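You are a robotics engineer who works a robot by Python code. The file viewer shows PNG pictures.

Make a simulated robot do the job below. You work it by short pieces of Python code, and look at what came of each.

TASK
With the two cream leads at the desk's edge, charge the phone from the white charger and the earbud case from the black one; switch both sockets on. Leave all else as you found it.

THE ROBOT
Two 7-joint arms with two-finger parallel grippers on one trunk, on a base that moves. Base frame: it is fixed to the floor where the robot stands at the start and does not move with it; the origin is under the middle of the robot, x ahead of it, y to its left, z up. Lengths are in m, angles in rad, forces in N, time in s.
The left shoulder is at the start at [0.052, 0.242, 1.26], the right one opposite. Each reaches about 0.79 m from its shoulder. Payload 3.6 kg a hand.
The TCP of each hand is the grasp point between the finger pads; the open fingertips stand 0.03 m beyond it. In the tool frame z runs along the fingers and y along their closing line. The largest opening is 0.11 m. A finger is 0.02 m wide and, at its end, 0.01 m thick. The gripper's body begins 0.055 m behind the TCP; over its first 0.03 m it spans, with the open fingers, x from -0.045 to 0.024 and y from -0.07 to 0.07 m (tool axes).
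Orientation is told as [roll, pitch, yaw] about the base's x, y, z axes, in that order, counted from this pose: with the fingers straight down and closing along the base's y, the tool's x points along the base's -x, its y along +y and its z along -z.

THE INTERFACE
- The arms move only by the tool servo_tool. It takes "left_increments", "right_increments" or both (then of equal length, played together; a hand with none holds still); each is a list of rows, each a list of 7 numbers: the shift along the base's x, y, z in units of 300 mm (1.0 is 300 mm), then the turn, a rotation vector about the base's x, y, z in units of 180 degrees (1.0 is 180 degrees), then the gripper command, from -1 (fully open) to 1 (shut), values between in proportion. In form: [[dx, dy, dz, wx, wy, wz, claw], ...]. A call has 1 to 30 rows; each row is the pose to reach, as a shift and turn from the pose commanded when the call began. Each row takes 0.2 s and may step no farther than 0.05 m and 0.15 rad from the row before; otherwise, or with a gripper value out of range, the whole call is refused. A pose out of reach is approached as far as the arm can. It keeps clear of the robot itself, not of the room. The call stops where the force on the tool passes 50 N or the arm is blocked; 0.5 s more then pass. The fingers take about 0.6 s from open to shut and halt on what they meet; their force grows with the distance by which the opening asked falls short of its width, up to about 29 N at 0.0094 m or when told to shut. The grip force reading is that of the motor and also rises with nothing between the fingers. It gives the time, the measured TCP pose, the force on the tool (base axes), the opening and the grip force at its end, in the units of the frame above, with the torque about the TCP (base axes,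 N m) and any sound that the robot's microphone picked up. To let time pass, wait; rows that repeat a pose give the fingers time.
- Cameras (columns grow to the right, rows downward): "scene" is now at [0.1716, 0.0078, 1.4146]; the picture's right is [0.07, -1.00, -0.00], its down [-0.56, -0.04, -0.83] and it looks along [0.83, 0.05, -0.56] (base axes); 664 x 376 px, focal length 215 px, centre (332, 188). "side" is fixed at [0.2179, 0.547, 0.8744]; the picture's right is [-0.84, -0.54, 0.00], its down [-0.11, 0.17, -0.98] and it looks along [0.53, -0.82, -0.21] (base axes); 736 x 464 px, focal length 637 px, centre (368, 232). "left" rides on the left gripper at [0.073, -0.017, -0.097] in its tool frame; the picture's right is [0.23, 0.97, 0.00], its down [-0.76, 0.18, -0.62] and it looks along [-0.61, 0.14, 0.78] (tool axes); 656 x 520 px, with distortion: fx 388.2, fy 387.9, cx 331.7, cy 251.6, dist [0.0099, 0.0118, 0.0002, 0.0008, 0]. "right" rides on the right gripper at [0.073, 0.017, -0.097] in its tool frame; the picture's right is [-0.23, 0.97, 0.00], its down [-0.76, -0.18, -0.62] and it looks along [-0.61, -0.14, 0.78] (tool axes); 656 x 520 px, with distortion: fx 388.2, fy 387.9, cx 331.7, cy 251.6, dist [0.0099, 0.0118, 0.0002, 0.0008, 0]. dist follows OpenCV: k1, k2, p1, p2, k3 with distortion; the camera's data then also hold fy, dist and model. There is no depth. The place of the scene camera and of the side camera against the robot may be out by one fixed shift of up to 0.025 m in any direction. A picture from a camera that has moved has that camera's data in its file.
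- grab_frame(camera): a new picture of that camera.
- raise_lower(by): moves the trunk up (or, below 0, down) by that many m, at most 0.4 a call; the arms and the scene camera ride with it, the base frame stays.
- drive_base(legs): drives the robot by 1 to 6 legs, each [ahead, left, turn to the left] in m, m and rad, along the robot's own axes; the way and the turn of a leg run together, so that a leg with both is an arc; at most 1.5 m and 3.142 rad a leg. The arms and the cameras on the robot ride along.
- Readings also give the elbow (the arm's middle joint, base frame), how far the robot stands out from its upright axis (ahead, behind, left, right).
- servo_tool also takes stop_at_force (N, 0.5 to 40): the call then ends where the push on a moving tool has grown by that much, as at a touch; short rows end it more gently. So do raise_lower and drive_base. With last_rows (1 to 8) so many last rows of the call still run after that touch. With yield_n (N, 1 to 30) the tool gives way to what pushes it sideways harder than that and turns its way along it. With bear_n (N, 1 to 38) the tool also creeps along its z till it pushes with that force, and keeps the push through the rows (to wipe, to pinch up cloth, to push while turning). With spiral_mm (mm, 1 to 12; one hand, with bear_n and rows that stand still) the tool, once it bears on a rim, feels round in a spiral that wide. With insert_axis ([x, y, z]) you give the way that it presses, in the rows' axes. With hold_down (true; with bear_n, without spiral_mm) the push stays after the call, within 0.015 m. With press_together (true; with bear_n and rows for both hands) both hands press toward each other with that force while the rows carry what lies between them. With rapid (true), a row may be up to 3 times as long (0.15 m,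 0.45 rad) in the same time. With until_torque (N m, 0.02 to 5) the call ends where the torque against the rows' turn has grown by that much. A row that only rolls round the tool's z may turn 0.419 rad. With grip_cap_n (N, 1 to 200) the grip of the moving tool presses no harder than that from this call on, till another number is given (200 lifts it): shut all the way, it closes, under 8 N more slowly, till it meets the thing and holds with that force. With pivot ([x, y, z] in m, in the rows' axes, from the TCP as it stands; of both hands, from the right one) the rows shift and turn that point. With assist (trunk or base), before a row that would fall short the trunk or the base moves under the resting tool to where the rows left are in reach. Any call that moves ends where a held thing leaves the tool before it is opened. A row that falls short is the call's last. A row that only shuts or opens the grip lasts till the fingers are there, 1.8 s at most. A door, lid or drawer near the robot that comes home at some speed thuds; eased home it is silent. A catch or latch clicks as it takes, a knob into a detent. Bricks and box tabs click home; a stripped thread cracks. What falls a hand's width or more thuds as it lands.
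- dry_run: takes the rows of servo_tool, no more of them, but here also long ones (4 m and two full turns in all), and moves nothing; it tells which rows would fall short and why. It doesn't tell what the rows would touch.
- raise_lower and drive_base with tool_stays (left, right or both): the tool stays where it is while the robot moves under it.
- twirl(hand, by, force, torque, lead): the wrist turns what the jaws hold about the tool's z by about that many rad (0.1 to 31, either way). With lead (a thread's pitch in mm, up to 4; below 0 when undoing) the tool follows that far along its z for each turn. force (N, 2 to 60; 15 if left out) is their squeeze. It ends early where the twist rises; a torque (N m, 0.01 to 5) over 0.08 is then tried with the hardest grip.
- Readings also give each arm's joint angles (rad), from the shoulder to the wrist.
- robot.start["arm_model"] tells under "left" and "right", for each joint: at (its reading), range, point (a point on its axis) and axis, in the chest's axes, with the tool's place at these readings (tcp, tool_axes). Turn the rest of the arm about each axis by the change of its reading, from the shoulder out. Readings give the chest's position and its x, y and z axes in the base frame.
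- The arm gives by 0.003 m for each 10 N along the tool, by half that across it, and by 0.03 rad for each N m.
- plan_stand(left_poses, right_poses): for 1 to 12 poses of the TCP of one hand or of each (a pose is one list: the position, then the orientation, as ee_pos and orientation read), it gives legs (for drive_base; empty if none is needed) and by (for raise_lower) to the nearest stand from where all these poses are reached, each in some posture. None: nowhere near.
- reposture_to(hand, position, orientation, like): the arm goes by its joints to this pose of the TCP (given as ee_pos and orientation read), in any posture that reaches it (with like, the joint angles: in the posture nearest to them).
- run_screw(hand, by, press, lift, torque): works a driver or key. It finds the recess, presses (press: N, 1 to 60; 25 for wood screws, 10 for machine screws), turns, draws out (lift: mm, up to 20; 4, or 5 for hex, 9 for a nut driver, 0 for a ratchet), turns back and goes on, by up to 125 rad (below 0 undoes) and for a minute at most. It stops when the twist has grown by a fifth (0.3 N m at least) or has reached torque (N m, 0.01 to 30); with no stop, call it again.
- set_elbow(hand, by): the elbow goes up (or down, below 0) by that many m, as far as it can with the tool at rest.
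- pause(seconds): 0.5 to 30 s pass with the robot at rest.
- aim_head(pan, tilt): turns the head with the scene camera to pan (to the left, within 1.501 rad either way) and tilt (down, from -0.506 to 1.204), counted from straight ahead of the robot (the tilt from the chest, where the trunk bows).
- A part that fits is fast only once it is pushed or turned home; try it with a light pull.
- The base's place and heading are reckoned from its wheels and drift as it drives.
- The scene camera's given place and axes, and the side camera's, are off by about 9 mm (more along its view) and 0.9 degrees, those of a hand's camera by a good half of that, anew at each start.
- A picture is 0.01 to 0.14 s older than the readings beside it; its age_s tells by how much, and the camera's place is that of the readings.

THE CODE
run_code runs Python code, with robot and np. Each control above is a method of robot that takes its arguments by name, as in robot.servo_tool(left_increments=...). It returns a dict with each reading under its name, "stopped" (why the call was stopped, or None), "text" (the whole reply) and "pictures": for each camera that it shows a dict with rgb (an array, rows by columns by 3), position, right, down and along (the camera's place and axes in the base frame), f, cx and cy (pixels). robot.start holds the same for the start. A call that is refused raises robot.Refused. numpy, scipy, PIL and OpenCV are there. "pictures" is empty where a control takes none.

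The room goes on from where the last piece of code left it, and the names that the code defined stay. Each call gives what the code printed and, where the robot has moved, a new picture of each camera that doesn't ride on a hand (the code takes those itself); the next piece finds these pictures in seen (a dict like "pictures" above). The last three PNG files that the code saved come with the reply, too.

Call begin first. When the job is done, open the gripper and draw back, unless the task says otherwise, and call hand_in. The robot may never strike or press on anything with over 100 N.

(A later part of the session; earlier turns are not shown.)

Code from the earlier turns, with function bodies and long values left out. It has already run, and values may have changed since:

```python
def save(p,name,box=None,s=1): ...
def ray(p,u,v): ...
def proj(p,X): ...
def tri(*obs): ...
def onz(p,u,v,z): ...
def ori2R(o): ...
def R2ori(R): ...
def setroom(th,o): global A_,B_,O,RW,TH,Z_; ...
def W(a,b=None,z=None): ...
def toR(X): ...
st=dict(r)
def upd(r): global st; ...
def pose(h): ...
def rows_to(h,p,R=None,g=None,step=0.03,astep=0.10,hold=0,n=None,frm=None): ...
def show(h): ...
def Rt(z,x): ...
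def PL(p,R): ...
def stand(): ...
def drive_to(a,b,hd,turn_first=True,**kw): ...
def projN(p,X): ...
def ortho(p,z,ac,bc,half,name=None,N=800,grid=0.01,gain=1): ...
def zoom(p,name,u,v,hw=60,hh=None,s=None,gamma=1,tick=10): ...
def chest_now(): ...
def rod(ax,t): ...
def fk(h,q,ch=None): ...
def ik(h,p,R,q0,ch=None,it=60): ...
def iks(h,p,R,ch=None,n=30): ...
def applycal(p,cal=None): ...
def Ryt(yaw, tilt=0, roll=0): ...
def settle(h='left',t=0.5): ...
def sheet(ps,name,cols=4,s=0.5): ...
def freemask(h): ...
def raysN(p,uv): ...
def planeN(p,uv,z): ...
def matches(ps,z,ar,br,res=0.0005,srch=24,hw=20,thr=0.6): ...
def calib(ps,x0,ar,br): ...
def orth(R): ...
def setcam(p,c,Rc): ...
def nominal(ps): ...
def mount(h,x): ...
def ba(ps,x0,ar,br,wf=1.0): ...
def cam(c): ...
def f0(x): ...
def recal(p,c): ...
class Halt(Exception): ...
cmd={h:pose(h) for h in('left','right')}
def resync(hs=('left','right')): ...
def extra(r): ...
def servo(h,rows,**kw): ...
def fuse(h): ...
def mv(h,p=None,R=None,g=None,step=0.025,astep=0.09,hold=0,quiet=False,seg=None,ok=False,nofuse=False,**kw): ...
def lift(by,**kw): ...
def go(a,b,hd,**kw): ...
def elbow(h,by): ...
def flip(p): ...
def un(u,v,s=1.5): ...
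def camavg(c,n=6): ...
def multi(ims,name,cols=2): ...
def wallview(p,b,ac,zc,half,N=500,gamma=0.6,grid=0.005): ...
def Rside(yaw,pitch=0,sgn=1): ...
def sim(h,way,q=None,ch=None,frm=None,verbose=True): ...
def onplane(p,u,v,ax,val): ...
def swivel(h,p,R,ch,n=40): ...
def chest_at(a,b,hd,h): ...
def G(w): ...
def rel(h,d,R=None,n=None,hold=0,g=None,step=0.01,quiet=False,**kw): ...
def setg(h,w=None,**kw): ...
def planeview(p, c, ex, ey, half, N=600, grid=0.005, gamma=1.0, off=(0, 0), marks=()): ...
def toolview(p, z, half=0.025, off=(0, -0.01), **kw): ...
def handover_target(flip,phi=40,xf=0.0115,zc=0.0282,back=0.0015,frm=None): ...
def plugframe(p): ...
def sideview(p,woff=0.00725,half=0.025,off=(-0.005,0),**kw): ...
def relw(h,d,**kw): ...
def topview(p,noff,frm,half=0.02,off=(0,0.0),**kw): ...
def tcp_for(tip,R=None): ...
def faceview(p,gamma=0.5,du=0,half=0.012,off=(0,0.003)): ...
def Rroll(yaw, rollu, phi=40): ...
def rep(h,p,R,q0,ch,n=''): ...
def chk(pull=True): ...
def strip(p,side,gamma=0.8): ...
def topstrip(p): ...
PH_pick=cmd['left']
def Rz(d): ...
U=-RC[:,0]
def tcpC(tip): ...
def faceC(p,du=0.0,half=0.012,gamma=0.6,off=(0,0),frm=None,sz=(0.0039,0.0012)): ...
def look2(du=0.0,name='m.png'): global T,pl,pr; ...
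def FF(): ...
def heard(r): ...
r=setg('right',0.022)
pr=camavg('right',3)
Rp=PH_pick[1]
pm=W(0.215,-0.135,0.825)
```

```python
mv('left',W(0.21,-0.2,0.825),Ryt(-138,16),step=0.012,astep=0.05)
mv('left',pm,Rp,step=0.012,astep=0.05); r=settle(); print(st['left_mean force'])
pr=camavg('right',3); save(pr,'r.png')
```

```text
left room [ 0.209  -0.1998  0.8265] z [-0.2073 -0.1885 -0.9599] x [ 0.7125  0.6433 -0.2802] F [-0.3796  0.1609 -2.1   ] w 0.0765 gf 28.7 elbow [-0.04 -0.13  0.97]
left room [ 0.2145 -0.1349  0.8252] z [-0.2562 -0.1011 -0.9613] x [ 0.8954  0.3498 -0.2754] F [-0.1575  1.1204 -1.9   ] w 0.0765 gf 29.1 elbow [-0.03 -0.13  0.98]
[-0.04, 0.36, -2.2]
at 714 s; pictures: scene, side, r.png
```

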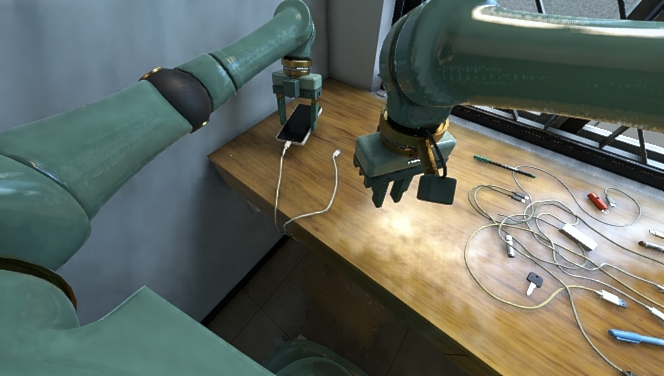

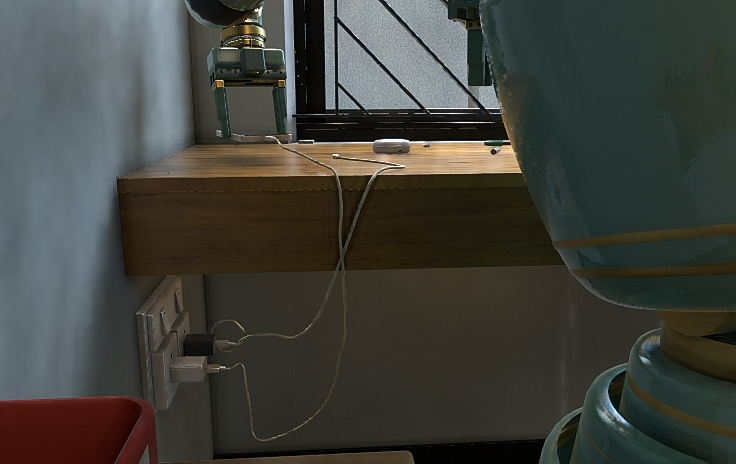

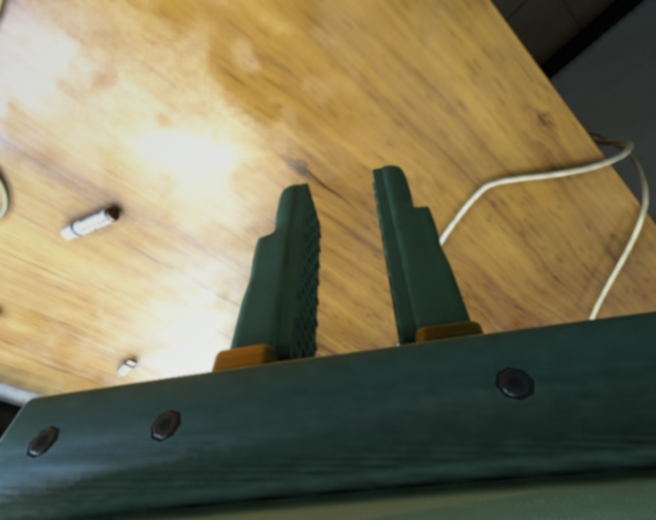

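```python
go(-0.28,-0.575,11.5); 
go(-0.24,-0.56,11); settle(); print(st['left_mean force'], stand())
print(toR(pose('left')[0]))
```

```text
None (array([-0.2817, -0.5758]), np.float64(11.689742971067645)) [0.744, 0.313, 0.456, 0.31]
left room [ 0.2597 -0.1291  0.8251] z [-0.2567 -0.0999 -0.9613] x [ 0.8972  0.3453 -0.2754] F [ 0.7964 -1.6018 -2.6   ] w 0.0765 gf 28.6 elbow [ 0.02 -0.12  0.98]
right room [ 0.1296 -0.4529  0.8998] z [-0.0007 -0.0044 -1.    ] x [-0.5808 -0.814   0.004 ] F [0.2222 0.9595 1.2   ] w 0.0216 gf 0.0 elbow [ 0.18 -0.73  1.1 ]
None (array([-0.2408, -0.5605]), np.float64(10.773010498858326)) [0.744, 0.328, 0.456, 0.31]
left room [ 0.3046 -0.1194  0.8243] z [-0.2575 -0.0977 -0.9613] x [ 0.9012  0.3345 -0.2754] F [-0.9201 -0.0579 -2.    ] w 0.0765 gf 28.7 elbow [ 0.07 -0.11  0.98]
right room [ 0.1722 -0.4399  0.8996] z [ 0.0015 -0.0048 -1.    ] x [-0.5898 -0.8076  0.003 ] F [0.4803 0.1389 0.3   ] w 0.0216 gf 0.1 elbow [ 0.23 -0.73  1.09]
[-0.36, -0.02, -2.71] (array([-0.2408, -0.5605]), np.float64(10.773010498858326))
[ 0.3047 -0.1198  0.8241]
at 718 s; pictures: scene, side
```

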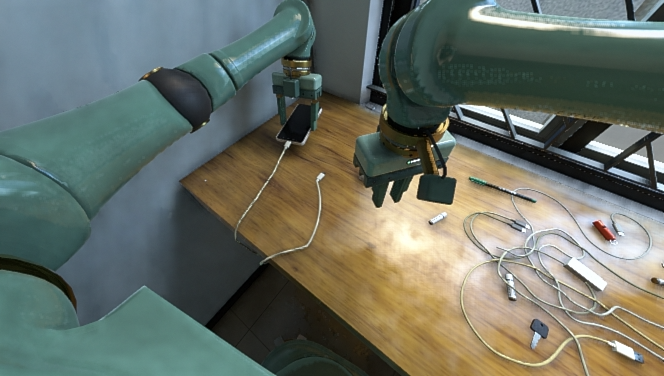

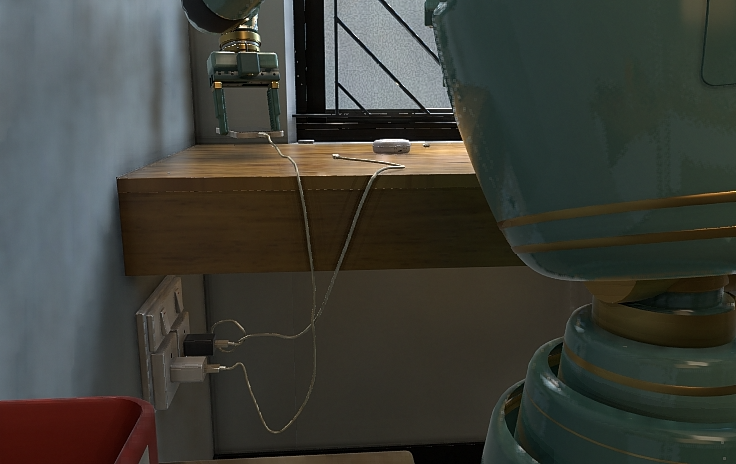

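```python
mv('left',W(0.296,-0.106,0.805),Rp,step=0.01,astep=0.05)
r=rel('left',[0,0,-0.016],n=8,hold=1,stop_at_force=3.5); print(r['stopped']); heard(r); settle(); print(st['left_mean force'],st['left_wrist_torque']); show('left')
```

```text
left room [ 0.2966 -0.1057  0.8052] z [-0.2568 -0.1046 -0.9608] x [ 0.8949  0.3496 -0.2773] F [ 0.3982 -0.8009 -2.9   ] w 0.0765 gf 28.7 elbow [ 0.06 -0.11  0.97]
  >> stopped in row 9 (left hand): the force on the tool changed by as much as was asked; the commanded pose now lies on the row's line, as far along as the tool got
left room [ 0.2969 -0.1068  0.791 ] z [-0.2572 -0.1037 -0.9608] x [ 0.8949  0.3496 -0.2773] F [ 0.1204  0.1597 -1.9   ] w 0.0765 gf 28.8 elbow [ 0.06 -0.11  0.97]
stopped in row 9 (left hand): the force on the tool changed by as much as was asked; the commanded pose now lies on the row's line, as far along as the tool got
[-0.34, -0.5, -1.16] [-0.03, 0.01, -0.01]
left room [ 0.2971 -0.1068  0.791 ] z [-0.2572 -0.1037 -0.9608] x [ 0.8949  0.3496 -0.2773] F [ 0.5579 -0.9213 -2.5   ] w 0.0765 gf 28.9 elbow [ 0.06 -0.11  0.97]
at 722 s; pictures: scene, side
```

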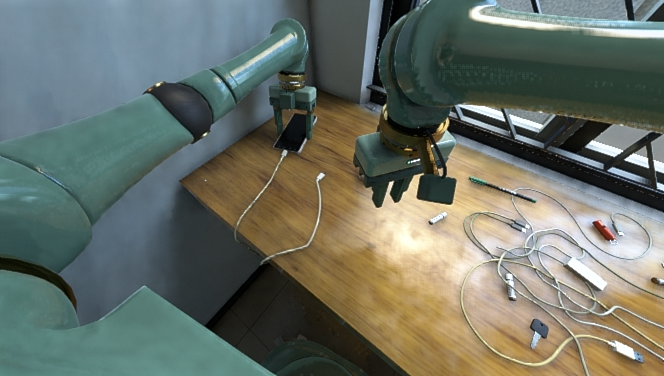

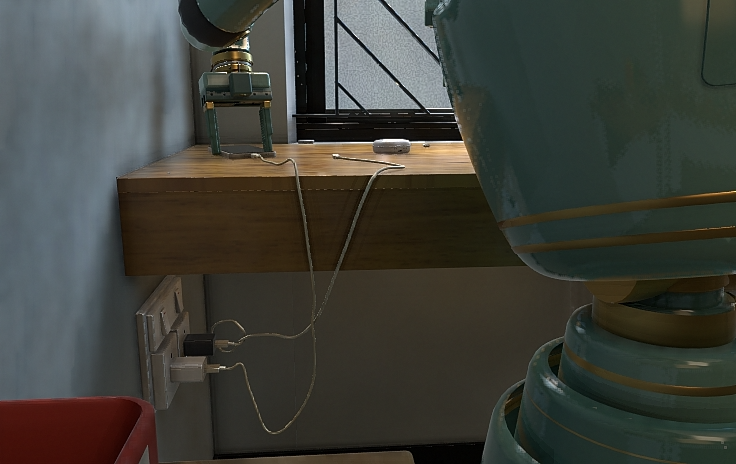

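```python
r=setg('left',0.092); heard(r); settle()
r=rel('left',[-0.005,-0.002,0.05],step=0.01,stop_at_force=5); heard(r); settle()
pl=camavg('left',3); save(pl,'l.png'); ortho(pl,0.768,0.29,-0.11,0.12,'o.png',grid=0.02)
```

```text
left room [ 0.2968 -0.1072  0.7912] z [-0.2572 -0.1037 -0.9608] x [ 0.8949  0.3496 -0.2773] F [ 0.7986 -0.6018  0.3   ] w 0.0917 gf 0.1 elbow [ 0.06 -0.11  0.97]
left room [ 0.2914 -0.107   0.8418] z [-0.257  -0.1042 -0.9608] x [ 0.8942  0.3514 -0.2773] F [ 0.5799 -0.0613  0.5   ] w 0.0917 gf 0.0 elbow [ 0.05 -0.09  1.  ]
at 726 s; pictures: scene, side, l.png, o.png
```

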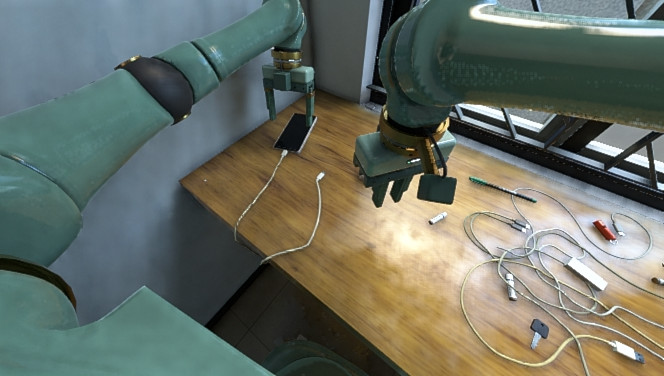

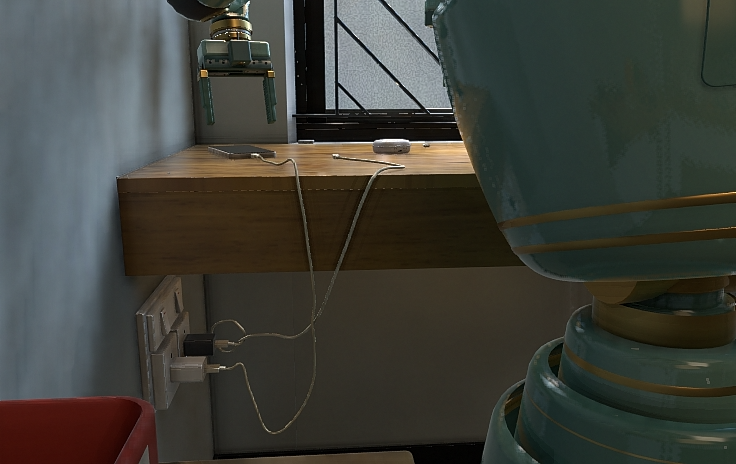

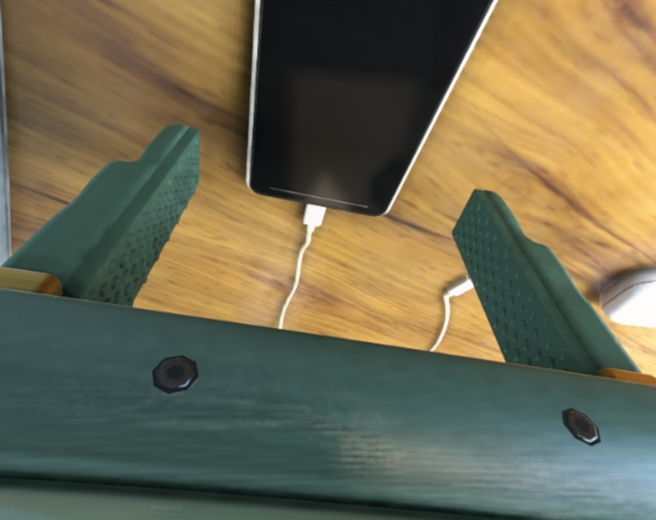

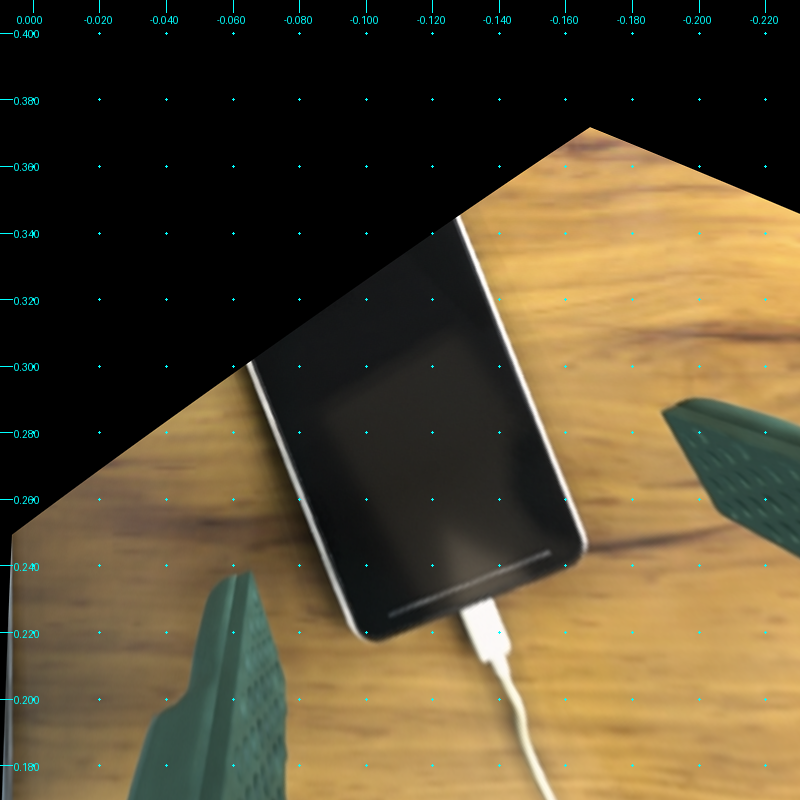

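```python
mv('right',W(0.14,-0.50,0.90),Ryt(45,0))
sim('left',[(W(0.26,-0.2,0.835),Ryt(-165,16)),(W(0.245,-0.245,0.825),Ryt(-175,16))])
mv('left',W(0.26,-0.2,0.835),Ryt(-165,16),step=0.015)
settle()
pl=camavg('left',3); save(pl,'l.png'); ortho(pl,0.763,0.22,-0.28,0.1,'o.png',grid=0.02)
```

```text
right room [ 0.1417 -0.501   0.9018] z [ 0.0021 -0.0021 -1.    ] x [-0.7052 -0.709  -0.    ] F [0.0011 0.5    0.6   ] w 0.0216 gf 0.0 elbow [ 0.23 -0.78  1.11]
err 0.0001 q [ 1.49  0.66 -1.14  1.39  2.43 -2.49 -1.4 ] sh [-0.17 -0.3   1.06] el [ 0.04 -0.09  0.98] wr [ 0.31 -0.19  1.02]
err 0.0 q [ 1.47  0.62 -1.17  1.51  2.42 -2.5  -1.41] sh [-0.17 -0.3   1.06] el [ 0.05 -0.1   0.97] wr [ 0.3  -0.24  1.01]
left room [ 0.2835 -0.1335  0.8417] z [-0.2646 -0.0922 -0.9599] x [ 0.9042  0.3223 -0.2802] F [-0.0382  0.7801 -0.1   ] w 0.0917 gf 0.0 elbow [ 0.05 -0.08  1.  ]
Traceback (most recent call last):
  File "code125", line 3, in <module>
    mv('left',W(0.26,-0.2,0.835),Ryt(-165,16),step=0.015)
    ~~^^^^^^^^^^^^^^^^^^^^^^^^^^^^^^^^^^^^^^^^^^^^^^^^^^^
  File "code18", line 39, in mv
    if h=='left' and eb>-0.09 and eb>eb0+0.002: show(h);raise Halt('elbow near wall')
                                                        ^^^^^^^^^^^^^^^^^^^^^^^^^^^^^
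Halt: elbow near wall
at 728 s; pictures: scene, side
```

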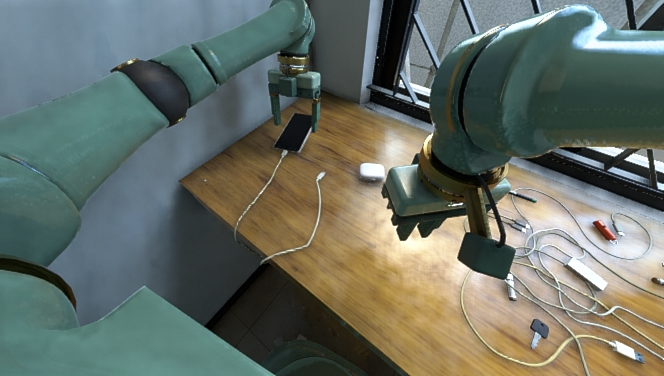

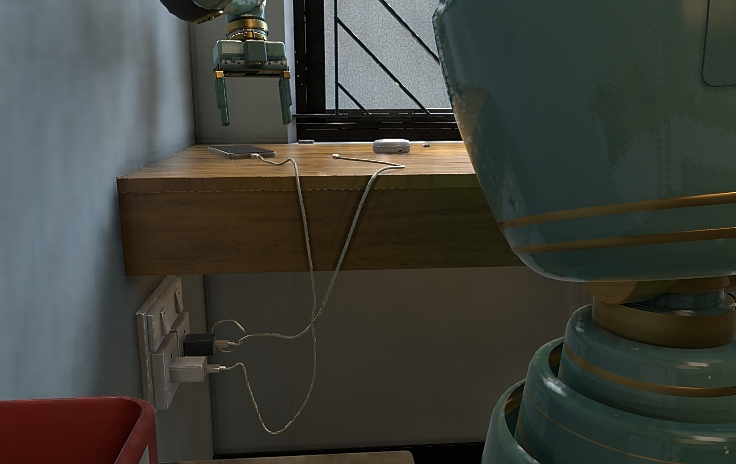

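```python
go(-0.25,-0.63,11)
mv('left',W(0.25,-0.235,0.83),Ryt(-170,16),step=0.015)
settle()
pl=camavg('left',3); save(pl,'l.png'); ortho(pl,0.763,0.22,-0.28,0.1,'o.png',grid=0.02)
```

```text
None (array([-0.2493, -0.6244]), np.float64(10.773010498858326)) [0.721, 0.325, 0.484, 0.359]
left room [ 0.2743 -0.2051  0.8411] z [-0.2639 -0.0941 -0.9599] x [ 0.9042  0.3223 -0.2802] F [-0.5405 -0.2188  0.    ] w 0.0917 gf 0.1 elbow [ 0.04 -0.16  0.99]
right room [ 0.1323 -0.5719  0.9011] z [ 0.0014 -0.0028 -1.    ] x [-0.7067 -0.7075  0.001 ] F [-0.0995  0.2002  0.3   ] w 0.0216 gf 0.0 elbow [ 0.22 -0.85  1.11]
left room [ 0.2497 -0.2332  0.8294] z [-0.2742 -0.0476 -0.9605] x [ 0.9458  0.1676 -0.2783] F [-0.4398  0.081   0.6   ] w 0.0917 gf 0.1 elbow [ 0.03 -0.14  0.99]
at 732 s; pictures: scene, side, l.png, o.png
```

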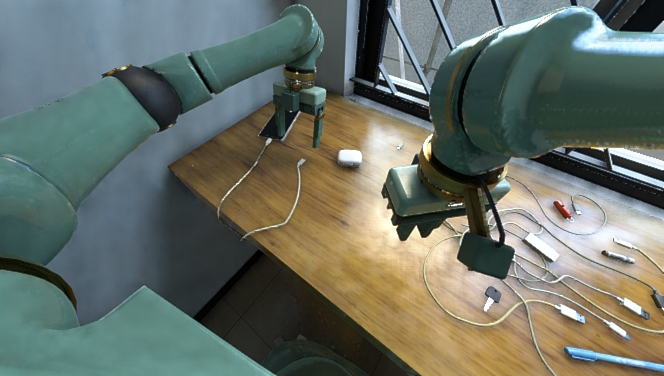

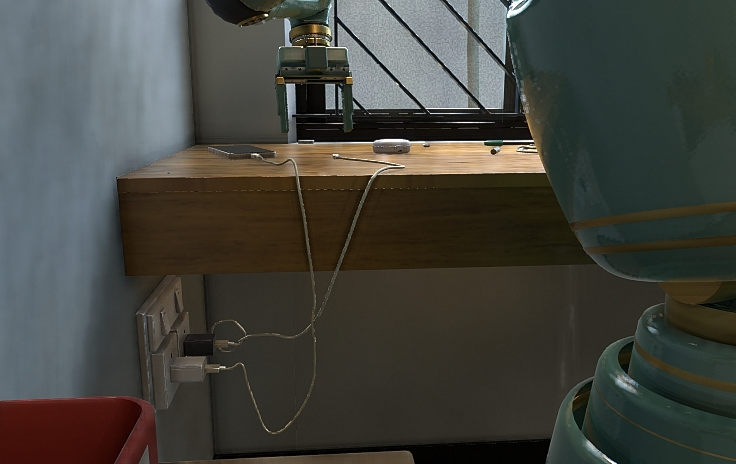

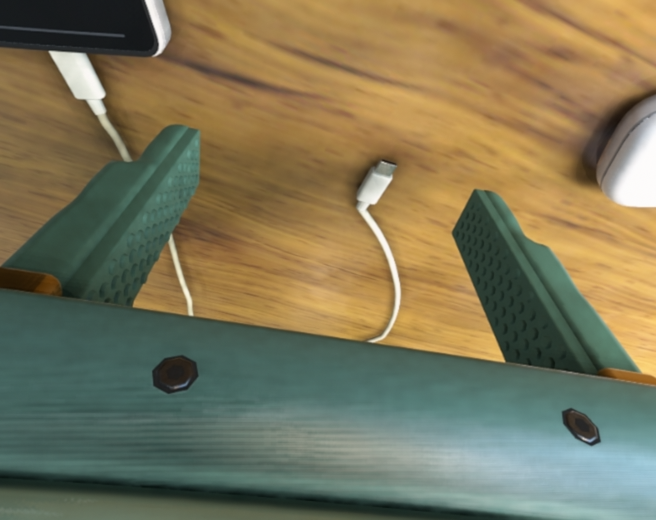

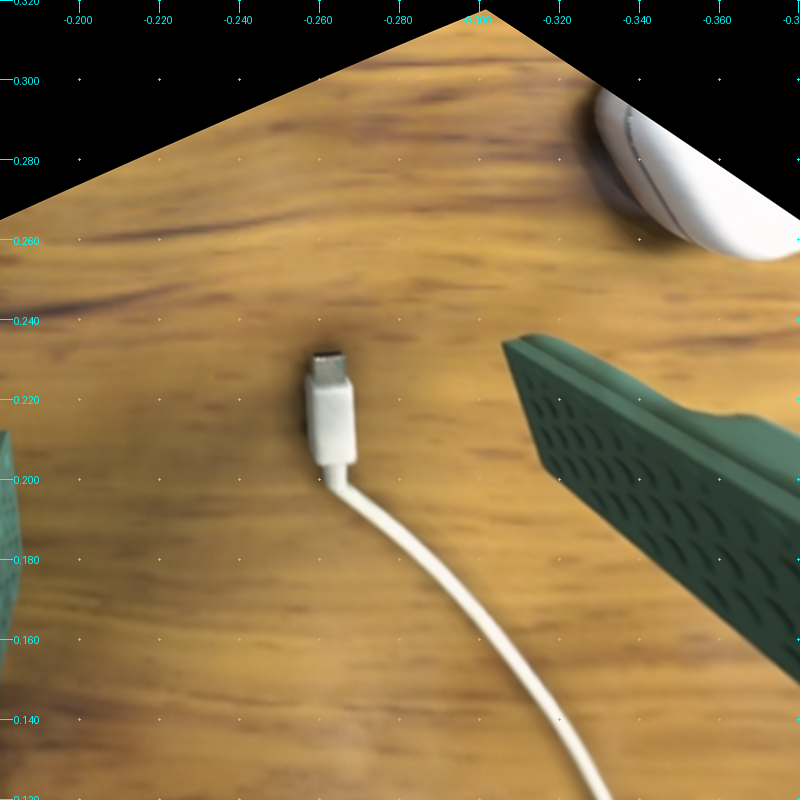

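```python
for h in ['left','right']:
    print(h,[np.round(j['range'],2).tolist() for j in robot.start['arm_model'][h]['joints']] if 'joints' in robot.start['arm_model'][h] else robot.start['arm_model'][h].keys())
q=sim('left',[(W(0.22,-0.255,0.80),Ryt(-177,16))])
for t in [25,35,45,55]:
    q=sim('left',[(W(0.19,-0.255,0.80),Ryt(-177,t))],q=q)
```

```text
left dict_keys(['at', 'range', 'point', 'axis', 'slides', 'tcp', 'tool_axes', 'P', 'AX', 'RG', 'TR'])
right dict_keys(['at', 'range', 'point', 'axis', 'slides', 'tcp', 'tool_axes', 'P', 'AX', 'RG', 'TR'])
err 0.0001 q [ 1.39  0.74 -1.13  1.52  2.33 -2.44 -1.61] sh [-0.18 -0.37  1.06] el [ 0.01 -0.14  0.97] wr [ 0.27 -0.25  0.98]
err 0.0 q [ 1.46  0.77 -1.27  1.52  2.54 -2.52 -1.52] sh [-0.18 -0.37  1.06] el [ 0.01 -0.13  0.98] wr [ 0.27 -0.25  0.97]
err 0.0001 q [ 1.56  0.7  -1.45  1.35  2.78 -2.63 -1.49] sh [-0.18 -0.37  1.06] el [ 0.03 -0.15  0.99] wr [ 0.3  -0.25  0.96]
err 0.0406 q [ 1.61  0.67 -1.56  1.19  2.83 -2.67 -1.54] sh [-0.18 -0.37  1.06] el [ 0.04 -0.15  1.  ] wr [ 0.31 -0.22  0.94]
err 0.1071 q [ 1.6   0.65 -1.56  1.02  2.83 -2.77 -1.55] sh [-0.18 -0.37  1.06] el [ 0.04 -0.16  1.  ] wr [ 0.32 -0.18  0.93]
at 732 s; pictures: none, as the robot has not moved
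```

```python
print(np.round(robot.start['arm_model']['left']['RG'],2).tolist()); print(np.round(robot.start['arm_model']['right']['RG'],2).tolist())
mv('left',W(0.20,-0.255,0.82),Ryt(-177,28),step=0.015)
mv('left',W(0.178,-0.250,0.803),Ryt(-177,33),step=0.01,stop_at_force=5)
settle()
pl=camavg('left',8); save(pl,'l.png')
u,v=proj(pl,W(0.228,-0.262,0.763)); print(u,v,toR(pl['position']),np.linalg.norm(pl['position']-W(0.228,-0.262,0.763)))
zoom(pl,'z.png',u,v,hw=40,gamma=0.8)
```

```text
[[-1.15, 2.97], [-0.4, 2.57], [-2.57, 2.57], [0.03, 2.51], [-2.86, 2.86], [-2.86, 2.86], [-3.0, 3.0]]
[[-1.15, 2.97], [-0.4, 2.57], [-2.57, 2.57], [0.03, 2.51], [-2.86, 2.86], [-2.86, 2.86], [-3.0, 3.0]]
left room [ 0.2018 -0.2544  0.8195] z [-0.4628 -0.0258 -0.8861] x [ 0.8849  0.0456 -0.4636] F [-0.2025 -1.0995 -0.1   ] w 0.0917 gf 0.1 elbow [ 0.02 -0.14  1.01]
left room [ 0.1777 -0.2494  0.8035] z [-0.5413 -0.0299 -0.8403] x [ 0.8392  0.0432 -0.5422] F [-0.3009 -0.3993  0.5   ] w 0.0917 gf 0.0 elbow [ 0.02 -0.13  1.01]
485.77679584609024 -10.313020796484608 [ 0.2785 -0.227   0.8424] 0.10042139055325348
at 736 s; pictures: scene, side, l.png, z.png
```

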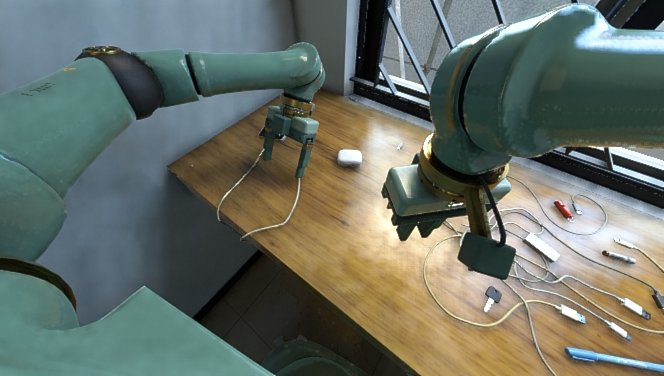

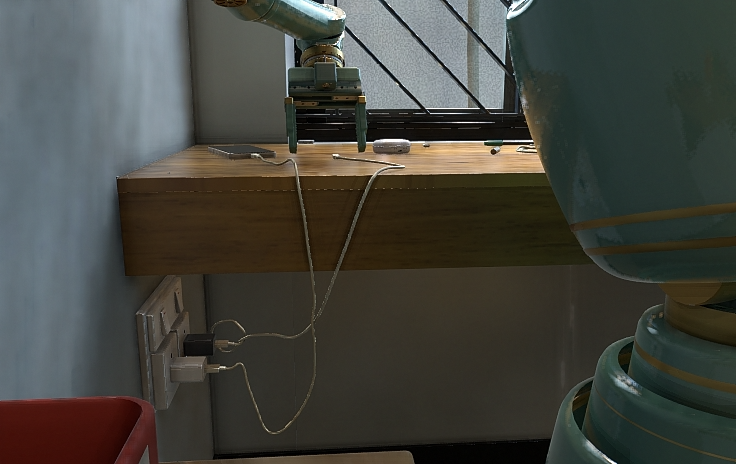

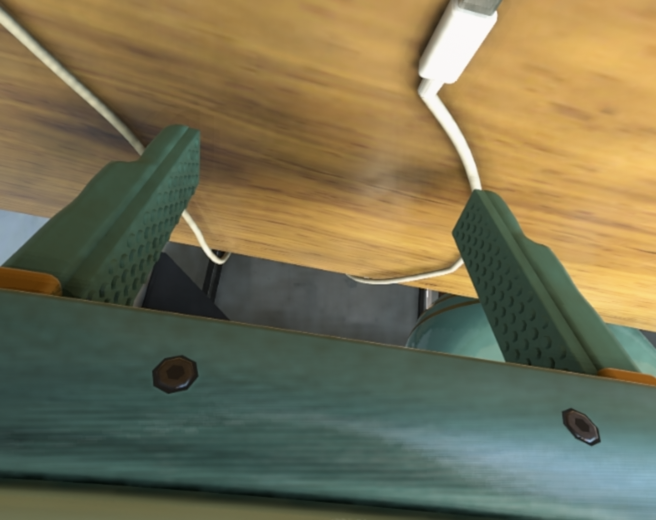

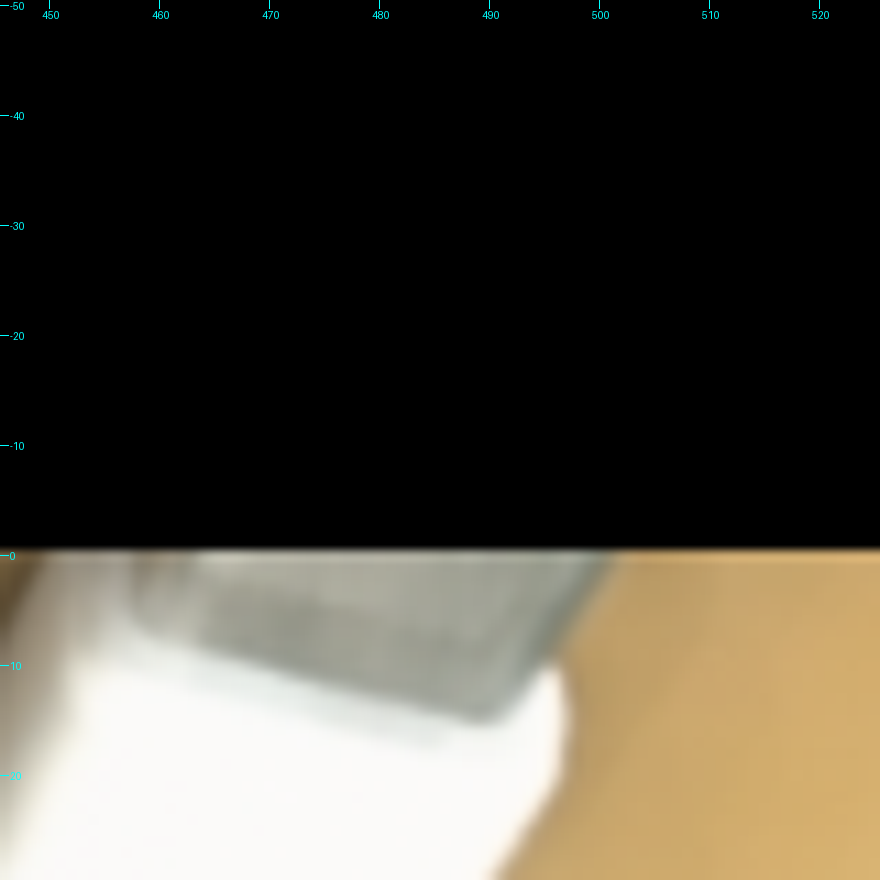

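```python
mv('left',W(0.207,-0.268,0.800),Ryt(-177,33),step=0.01,stop_at_force=5)
settle()
pl=camavg('left',8); save(pl,'l.png')
u,v=proj(pl,W(0.228,-0.262,0.763)); print(u,v,toR(pl['position']),np.linalg.norm(pl['position']-W(0.228,-0.262,0.763)))
zoom(pl,'z.png',u,v,hw=36,gamma=0.8)
```

```text
left room [ 0.2063 -0.268   0.8001] z [-0.5413 -0.0299 -0.8403] x [ 0.8392  0.0432 -0.5422] F [-0.1991  0.4005 -0.1   ] w 0.0917 gf 0.1 elbow [ 0.05 -0.16  1.01]
356.4084822170129 76.6662325821913 [ 0.307  -0.2453  0.8399] 0.11147426116672196
at 738 s; pictures: scene, side, l.png, z.png
```

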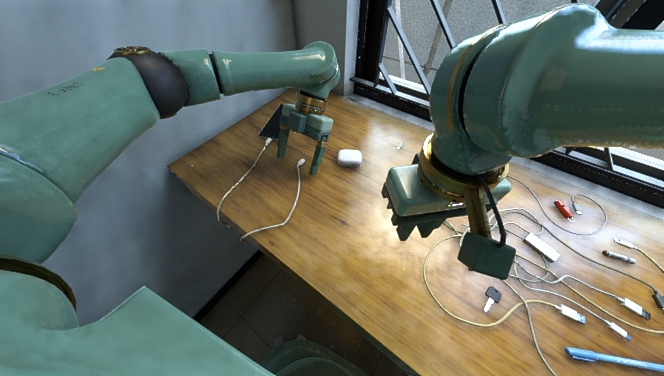

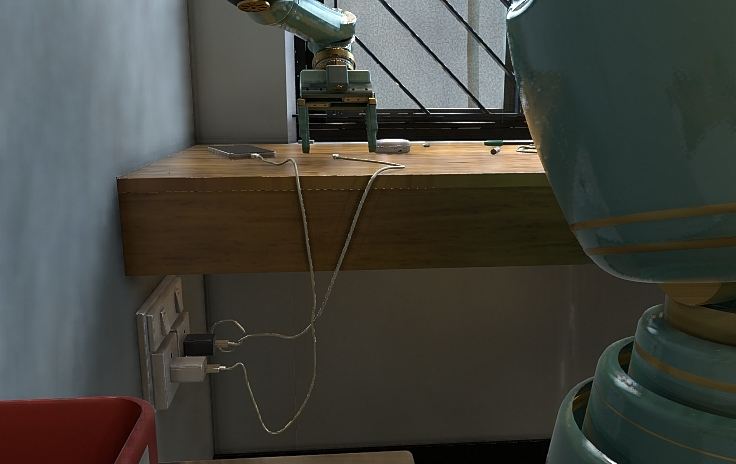

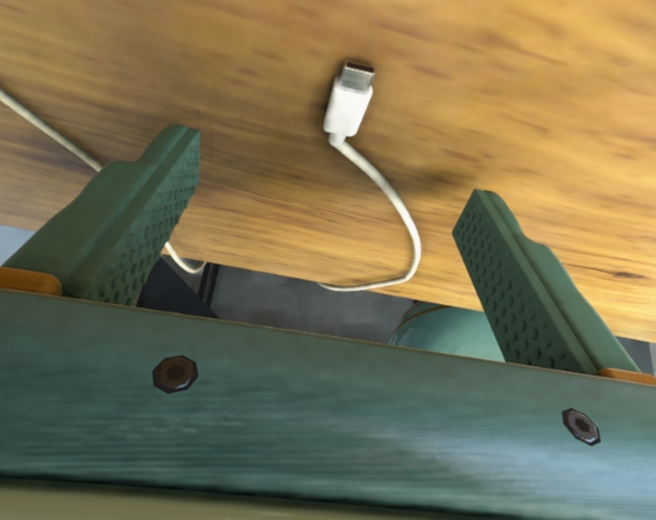

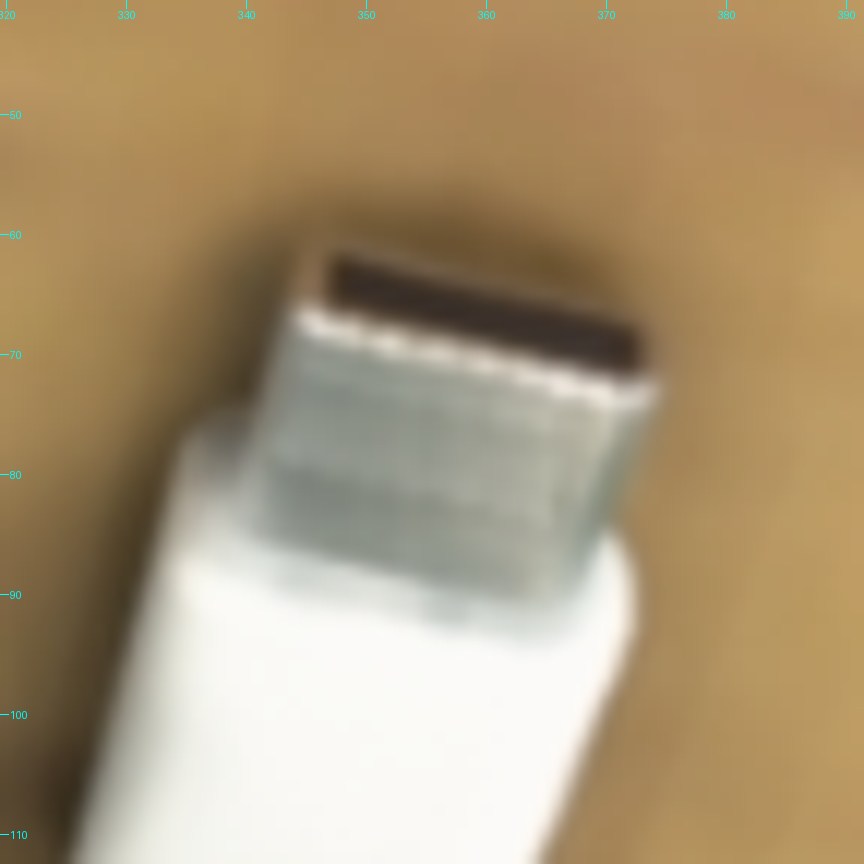

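```python
PLm=pl
a=ortho(pl,0.7645,0.222,-0.262,0.016,None,N=600,grid=0.002)
tip=onz(pl,359.5,68.5,0.7632) ; print(toR(tip))
ax=RW@np.array([np.cos(np.radians(4)),np.sin(np.radians(4)),0]); lf=np.cross([0,0,1],ax)
b=planeview(pl,tip,lf,np.array([0,0,1.]),0.008,grid=0.001,gamma=0.6)
multi([a,b],'m.png')
import glob,os
print(sorted(glob.glob('*.png'),key=os.path.getmtime)[-40:])
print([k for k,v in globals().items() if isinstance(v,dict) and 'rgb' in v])
```

```text
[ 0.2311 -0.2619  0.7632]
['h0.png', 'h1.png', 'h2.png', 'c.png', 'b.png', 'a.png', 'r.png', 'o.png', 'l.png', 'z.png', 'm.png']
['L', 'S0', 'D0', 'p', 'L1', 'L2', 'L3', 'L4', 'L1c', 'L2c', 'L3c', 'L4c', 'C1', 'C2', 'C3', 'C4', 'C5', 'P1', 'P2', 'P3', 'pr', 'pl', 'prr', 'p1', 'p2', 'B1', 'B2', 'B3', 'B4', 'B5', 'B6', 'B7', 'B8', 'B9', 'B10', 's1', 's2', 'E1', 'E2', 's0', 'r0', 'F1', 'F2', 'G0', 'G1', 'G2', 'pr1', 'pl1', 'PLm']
at 738 s; pictures: m.png
```

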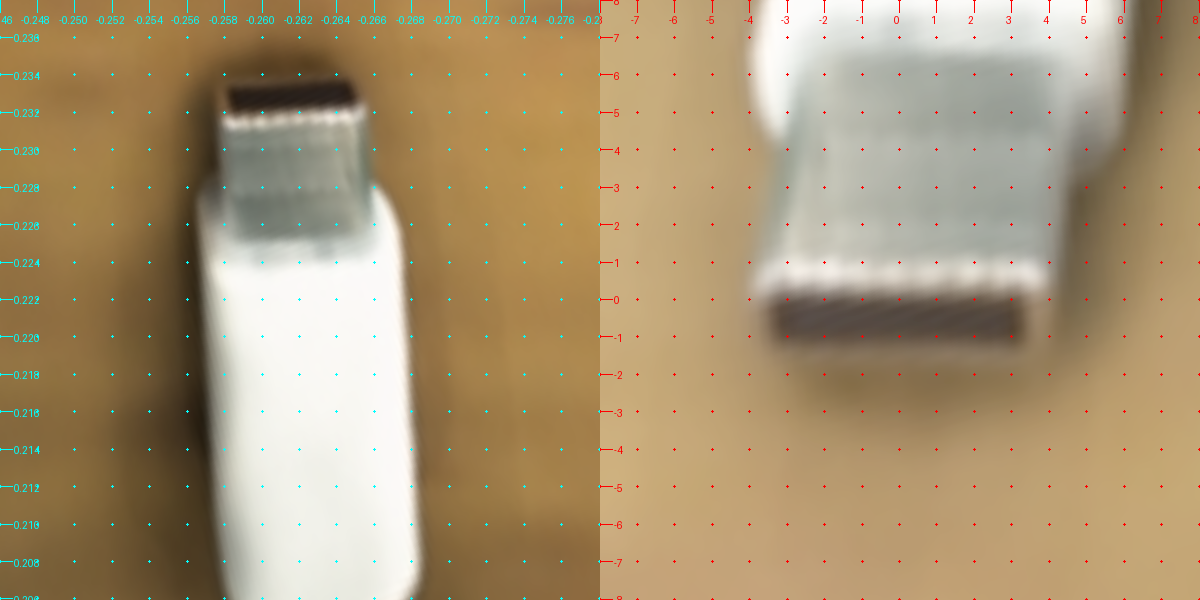

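```python
mv('left',W(0.20,-0.24,0.85),Ryt(-170,25),step=0.015)
print(st['right_joint angles'])
q=sim('right',[(W(0.2,-0.44,0.87),Ryt(33,10))])
for t in [25,35,45]:
    q=sim('right',[(W(0.27,-0.375,0.82),Ryt(33,t))],q=q)
for k in ['C1','C2','C3','C4','C5','P1','P2','P3','G0','G1','G2','F1','F2','E1','E2','pr1','pl1','L1','L2','L3','L4']:
    p=globals()[k]; print(k,toR(p['position']).round(2),(RW.T@np.array(p['along'])).round(2))
```

```text
left room [ 0.2005 -0.24    0.8521] z [-0.4129 -0.0749 -0.9077] x [ 0.8943  0.1557 -0.4196] F [ 0.3982 -0.8009  0.1   ] w 0.0917 gf 0.0 elbow [ 0.01 -0.12  1.04]
[2.019, 0.283, -1.63, 2.082, 2.267, -1.789, 1.747]
err 0.0 q [ 1.9  -0.04 -1.65  1.56  1.99 -1.72  1.76] sh [-0.09 -0.84  1.06] el [ 0.21 -0.74  1.08] wr [ 0.17 -0.46  1.06]
err 0.0 q [ 1.73 -0.18 -1.67  1.24  1.53 -1.49  1.56] sh [-0.09 -0.84  1.06] el [ 0.19 -0.71  1.03] wr [ 0.2  -0.42  0.99]
err 0.0002 q [ 1.74 -0.13 -1.73  1.39  1.3  -1.42  1.72] sh [-0.09 -0.84  1.06] el [ 0.19 -0.72  1.02] wr [ 0.18 -0.43  0.98]
err 0.0001 q [ 1.73 -0.11 -1.79  1.49  1.06 -1.4   1.89] sh [-0.09 -0.84  1.06] el [ 0.2  -0.73  1.02] wr [ 0.16 -0.45  0.95]
C1 [-0.16 -0.29  0.55] [ 0.59  0.78 -0.21]
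C2 [-0.15 -0.28  0.44] [0.56 0.82 0.13]
C3 [-0.06 -0.22  0.43] [0.5  0.86 0.13]
C4 [-0.07 -0.22  0.43] [0.57 0.77 0.31]
C5 [-0.19 -0.28  0.46] [0.67 0.64 0.38]
P1 [ 0.14 -0.21  0.9 ] [ 0.51  0.36 -0.78]
P2 [ 0.11 -0.24  0.83] [ 0.75  0.63 -0.21]
P3 [ 0.23 -0.28  0.86] [-0.18  0.91 -0.37]
G0 [ 0.37 -0.06  0.86] [-0.69 -0.42 -0.58]
G1 [ 0.37 -0.06  0.87] [-0.7  -0.42 -0.58]
G2 [ 0.25 -0.14  0.89] [-0.26 -0.77 -0.58]
F1 [ 0.38 -0.08  0.92] [-0.65 -0.41 -0.64]
F2 [ 0.37 -0.05  0.88] [-0.65 -0.41 -0.64]
E1 [-0.09 -0.16  0.42] [0.99 0.07 0.14]
E2 [-0.2  -0.18  0.45] [ 0.97 -0.22  0.14]
pr1 [ 0.12 -0.41  0.91] [ 0.41  0.47 -0.78]
pl1 [ 0.24 -0.18  0.89] [-0.26 -0.77 -0.58]
L1 [-0.01 -0.31  1.05] [ 0.57  0.25 -0.78]
L2 [ 0.04 -0.27  0.97] [ 0.78  0.15 -0.61]
L3 [ 0.12 -0.19  0.93] [ 0.68  0.13 -0.72]
L4 [ 0.14 -0.25  0.93] [ 0.69  0.14 -0.71]
at 740 s; pictures: scene, side
```

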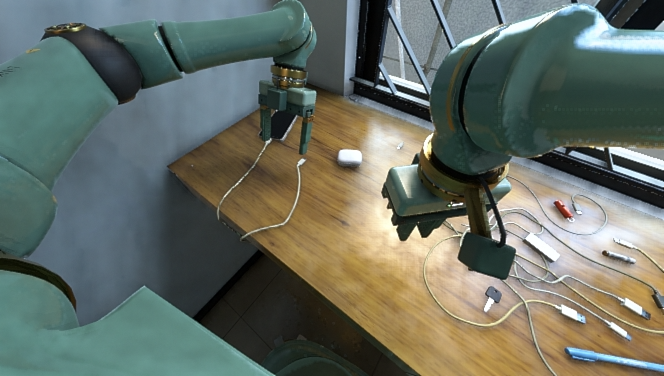

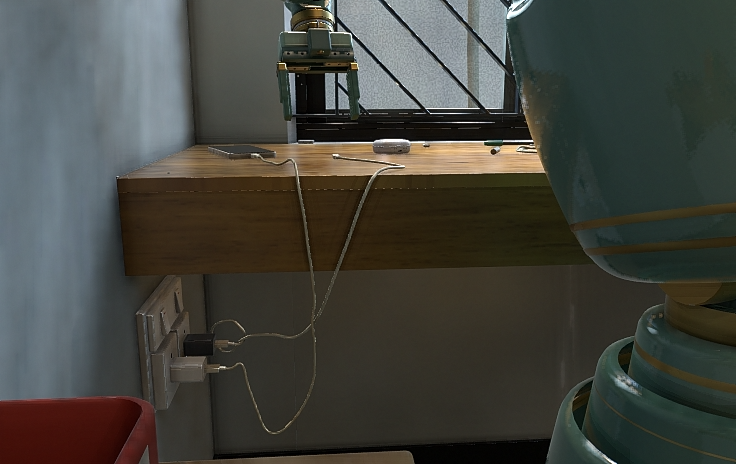

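```python
mv('left',W(0.23,-0.18,0.85),Ryt(-165,12),step=0.015)
mv('right',W(0.2,-0.46,0.87),Ryt(33,15),g=G(0.1))
mv('right',W(0.275,-0.385,0.835),Ryt(33,40),step=0.015)
settle()
pr=camavg('right',4); save(pr,'r.png')
u,v=proj(pr,W(0.272,-0.374,0.768)); print(u,v,toR(pr['position']))
zoom(pr,'z.png',u,v,hw=110,gamma=0.8,tick=20)
```

```text
left room [ 0.2296 -0.1812  0.8491] z [-0.2039 -0.052  -0.9776] x [ 0.9449  0.2508 -0.2104] F [ 0.8195 -0.2419  0.1   ] w 0.0917 gf 0.1 elbow [-0.01 -0.11  1.02]
right room [ 0.2013 -0.4621  0.8696] z [ 0.2141  0.1406 -0.9666] x [-0.808  -0.5306 -0.2561] F [-0.2396  0.1805 -0.2   ] w 0.1 gf 0.0 elbow [ 0.21 -0.77  1.08]
right room [ 0.2754 -0.3823  0.8359] z [ 0.539   0.3458 -0.7681] x [-0.6445 -0.4177 -0.6404] F [-0.5568  1.4213 -0.1   ] w 0.1 gf 0.0 elbow [ 0.2  -0.73  1.03]
345.76229909432993 56.24262637331853 [ 0.1729 -0.4352  0.859 ]
at 746 s; pictures: scene, side, r.png, z.png
```

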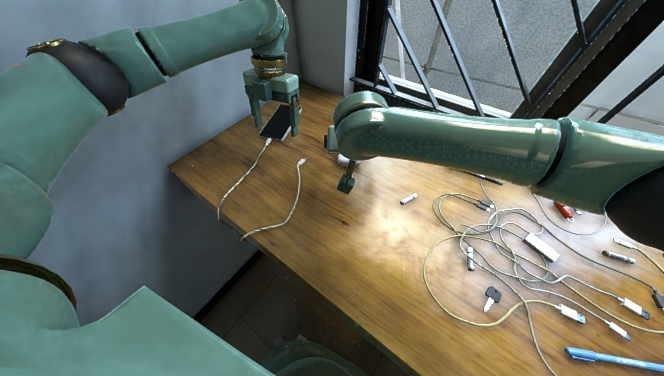

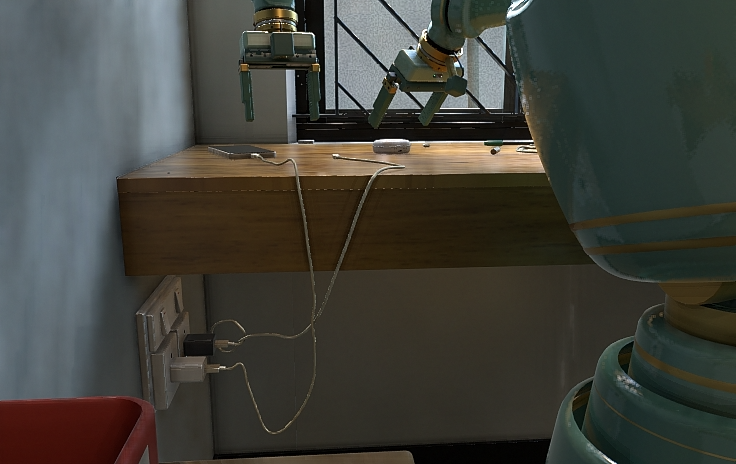

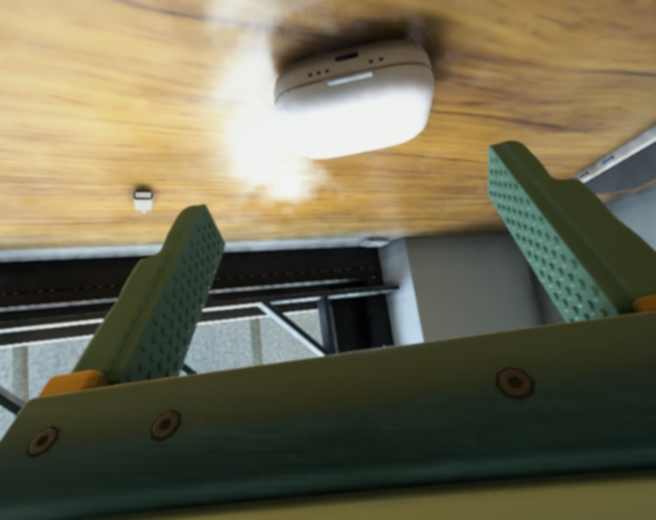

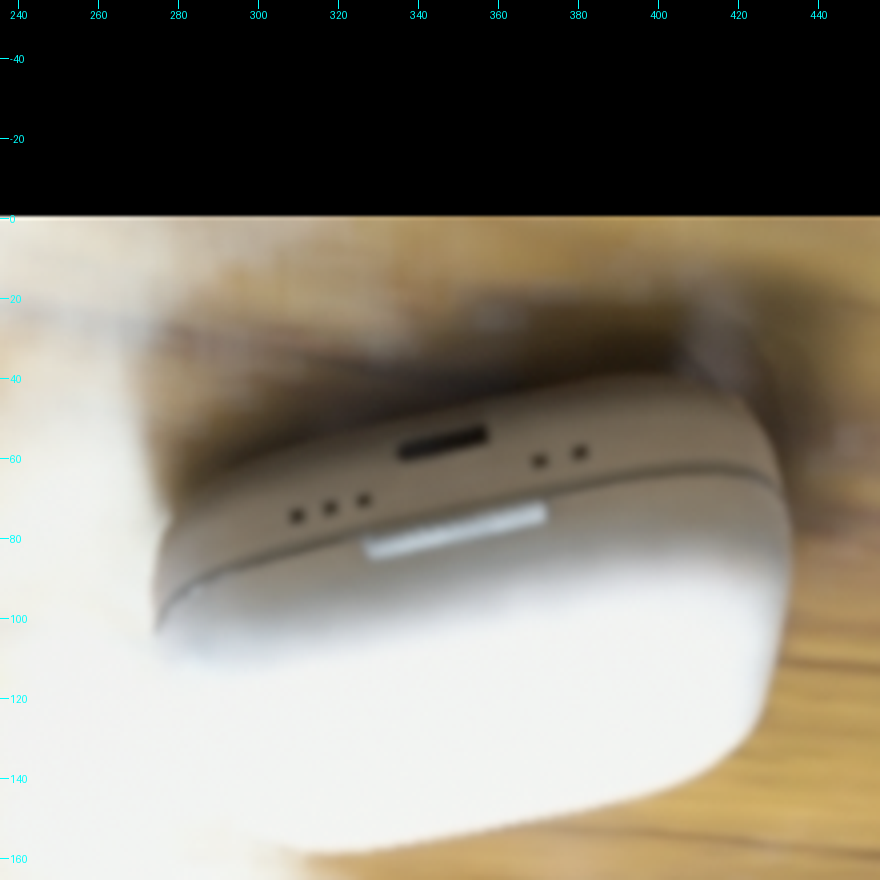

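```python
K1=pr
mv('right',W(0.296,-0.362,0.825),Ryt(33,45),step=0.012,stop_at_force=4)
settle(); pr=cam('right'); save(pr,'r0.png')
mv('right',W(0.300,-0.359,0.803),Ryt(33,47),step=0.008,stop_at_force=3)
settle()
pr=camavg('right',8); K2=pr; save(pr,'r.png')
u,v=proj(pr,W(0.272,-0.374,0.768)); print(u,v,toR(pr['position']))
zoom(pr,'z.png',u,v,hw=70,gamma=0.7,tick=10)
```

```text
right room [ 0.2953 -0.3607  0.8258] z [ 0.5905  0.3898 -0.7067] x [-0.593  -0.3843 -0.7075] F [-0.1597  0.1204  1.    ] w 0.1 gf 0.1 elbow [ 0.19 -0.72  1.01]
right room [ 0.2988 -0.3575  0.8031] z [ 0.6138  0.3985 -0.6815] x [-0.5685 -0.3758 -0.7318] F [-0.4398  0.081   0.    ] w 0.1 gf 0.0 elbow [ 0.19 -0.72  1.  ]
318.87634729041366 92.59144449550061 [ 0.1959 -0.413   0.8119]
at 751 s; pictures: scene, side, r0.png, r.png, z.png
```

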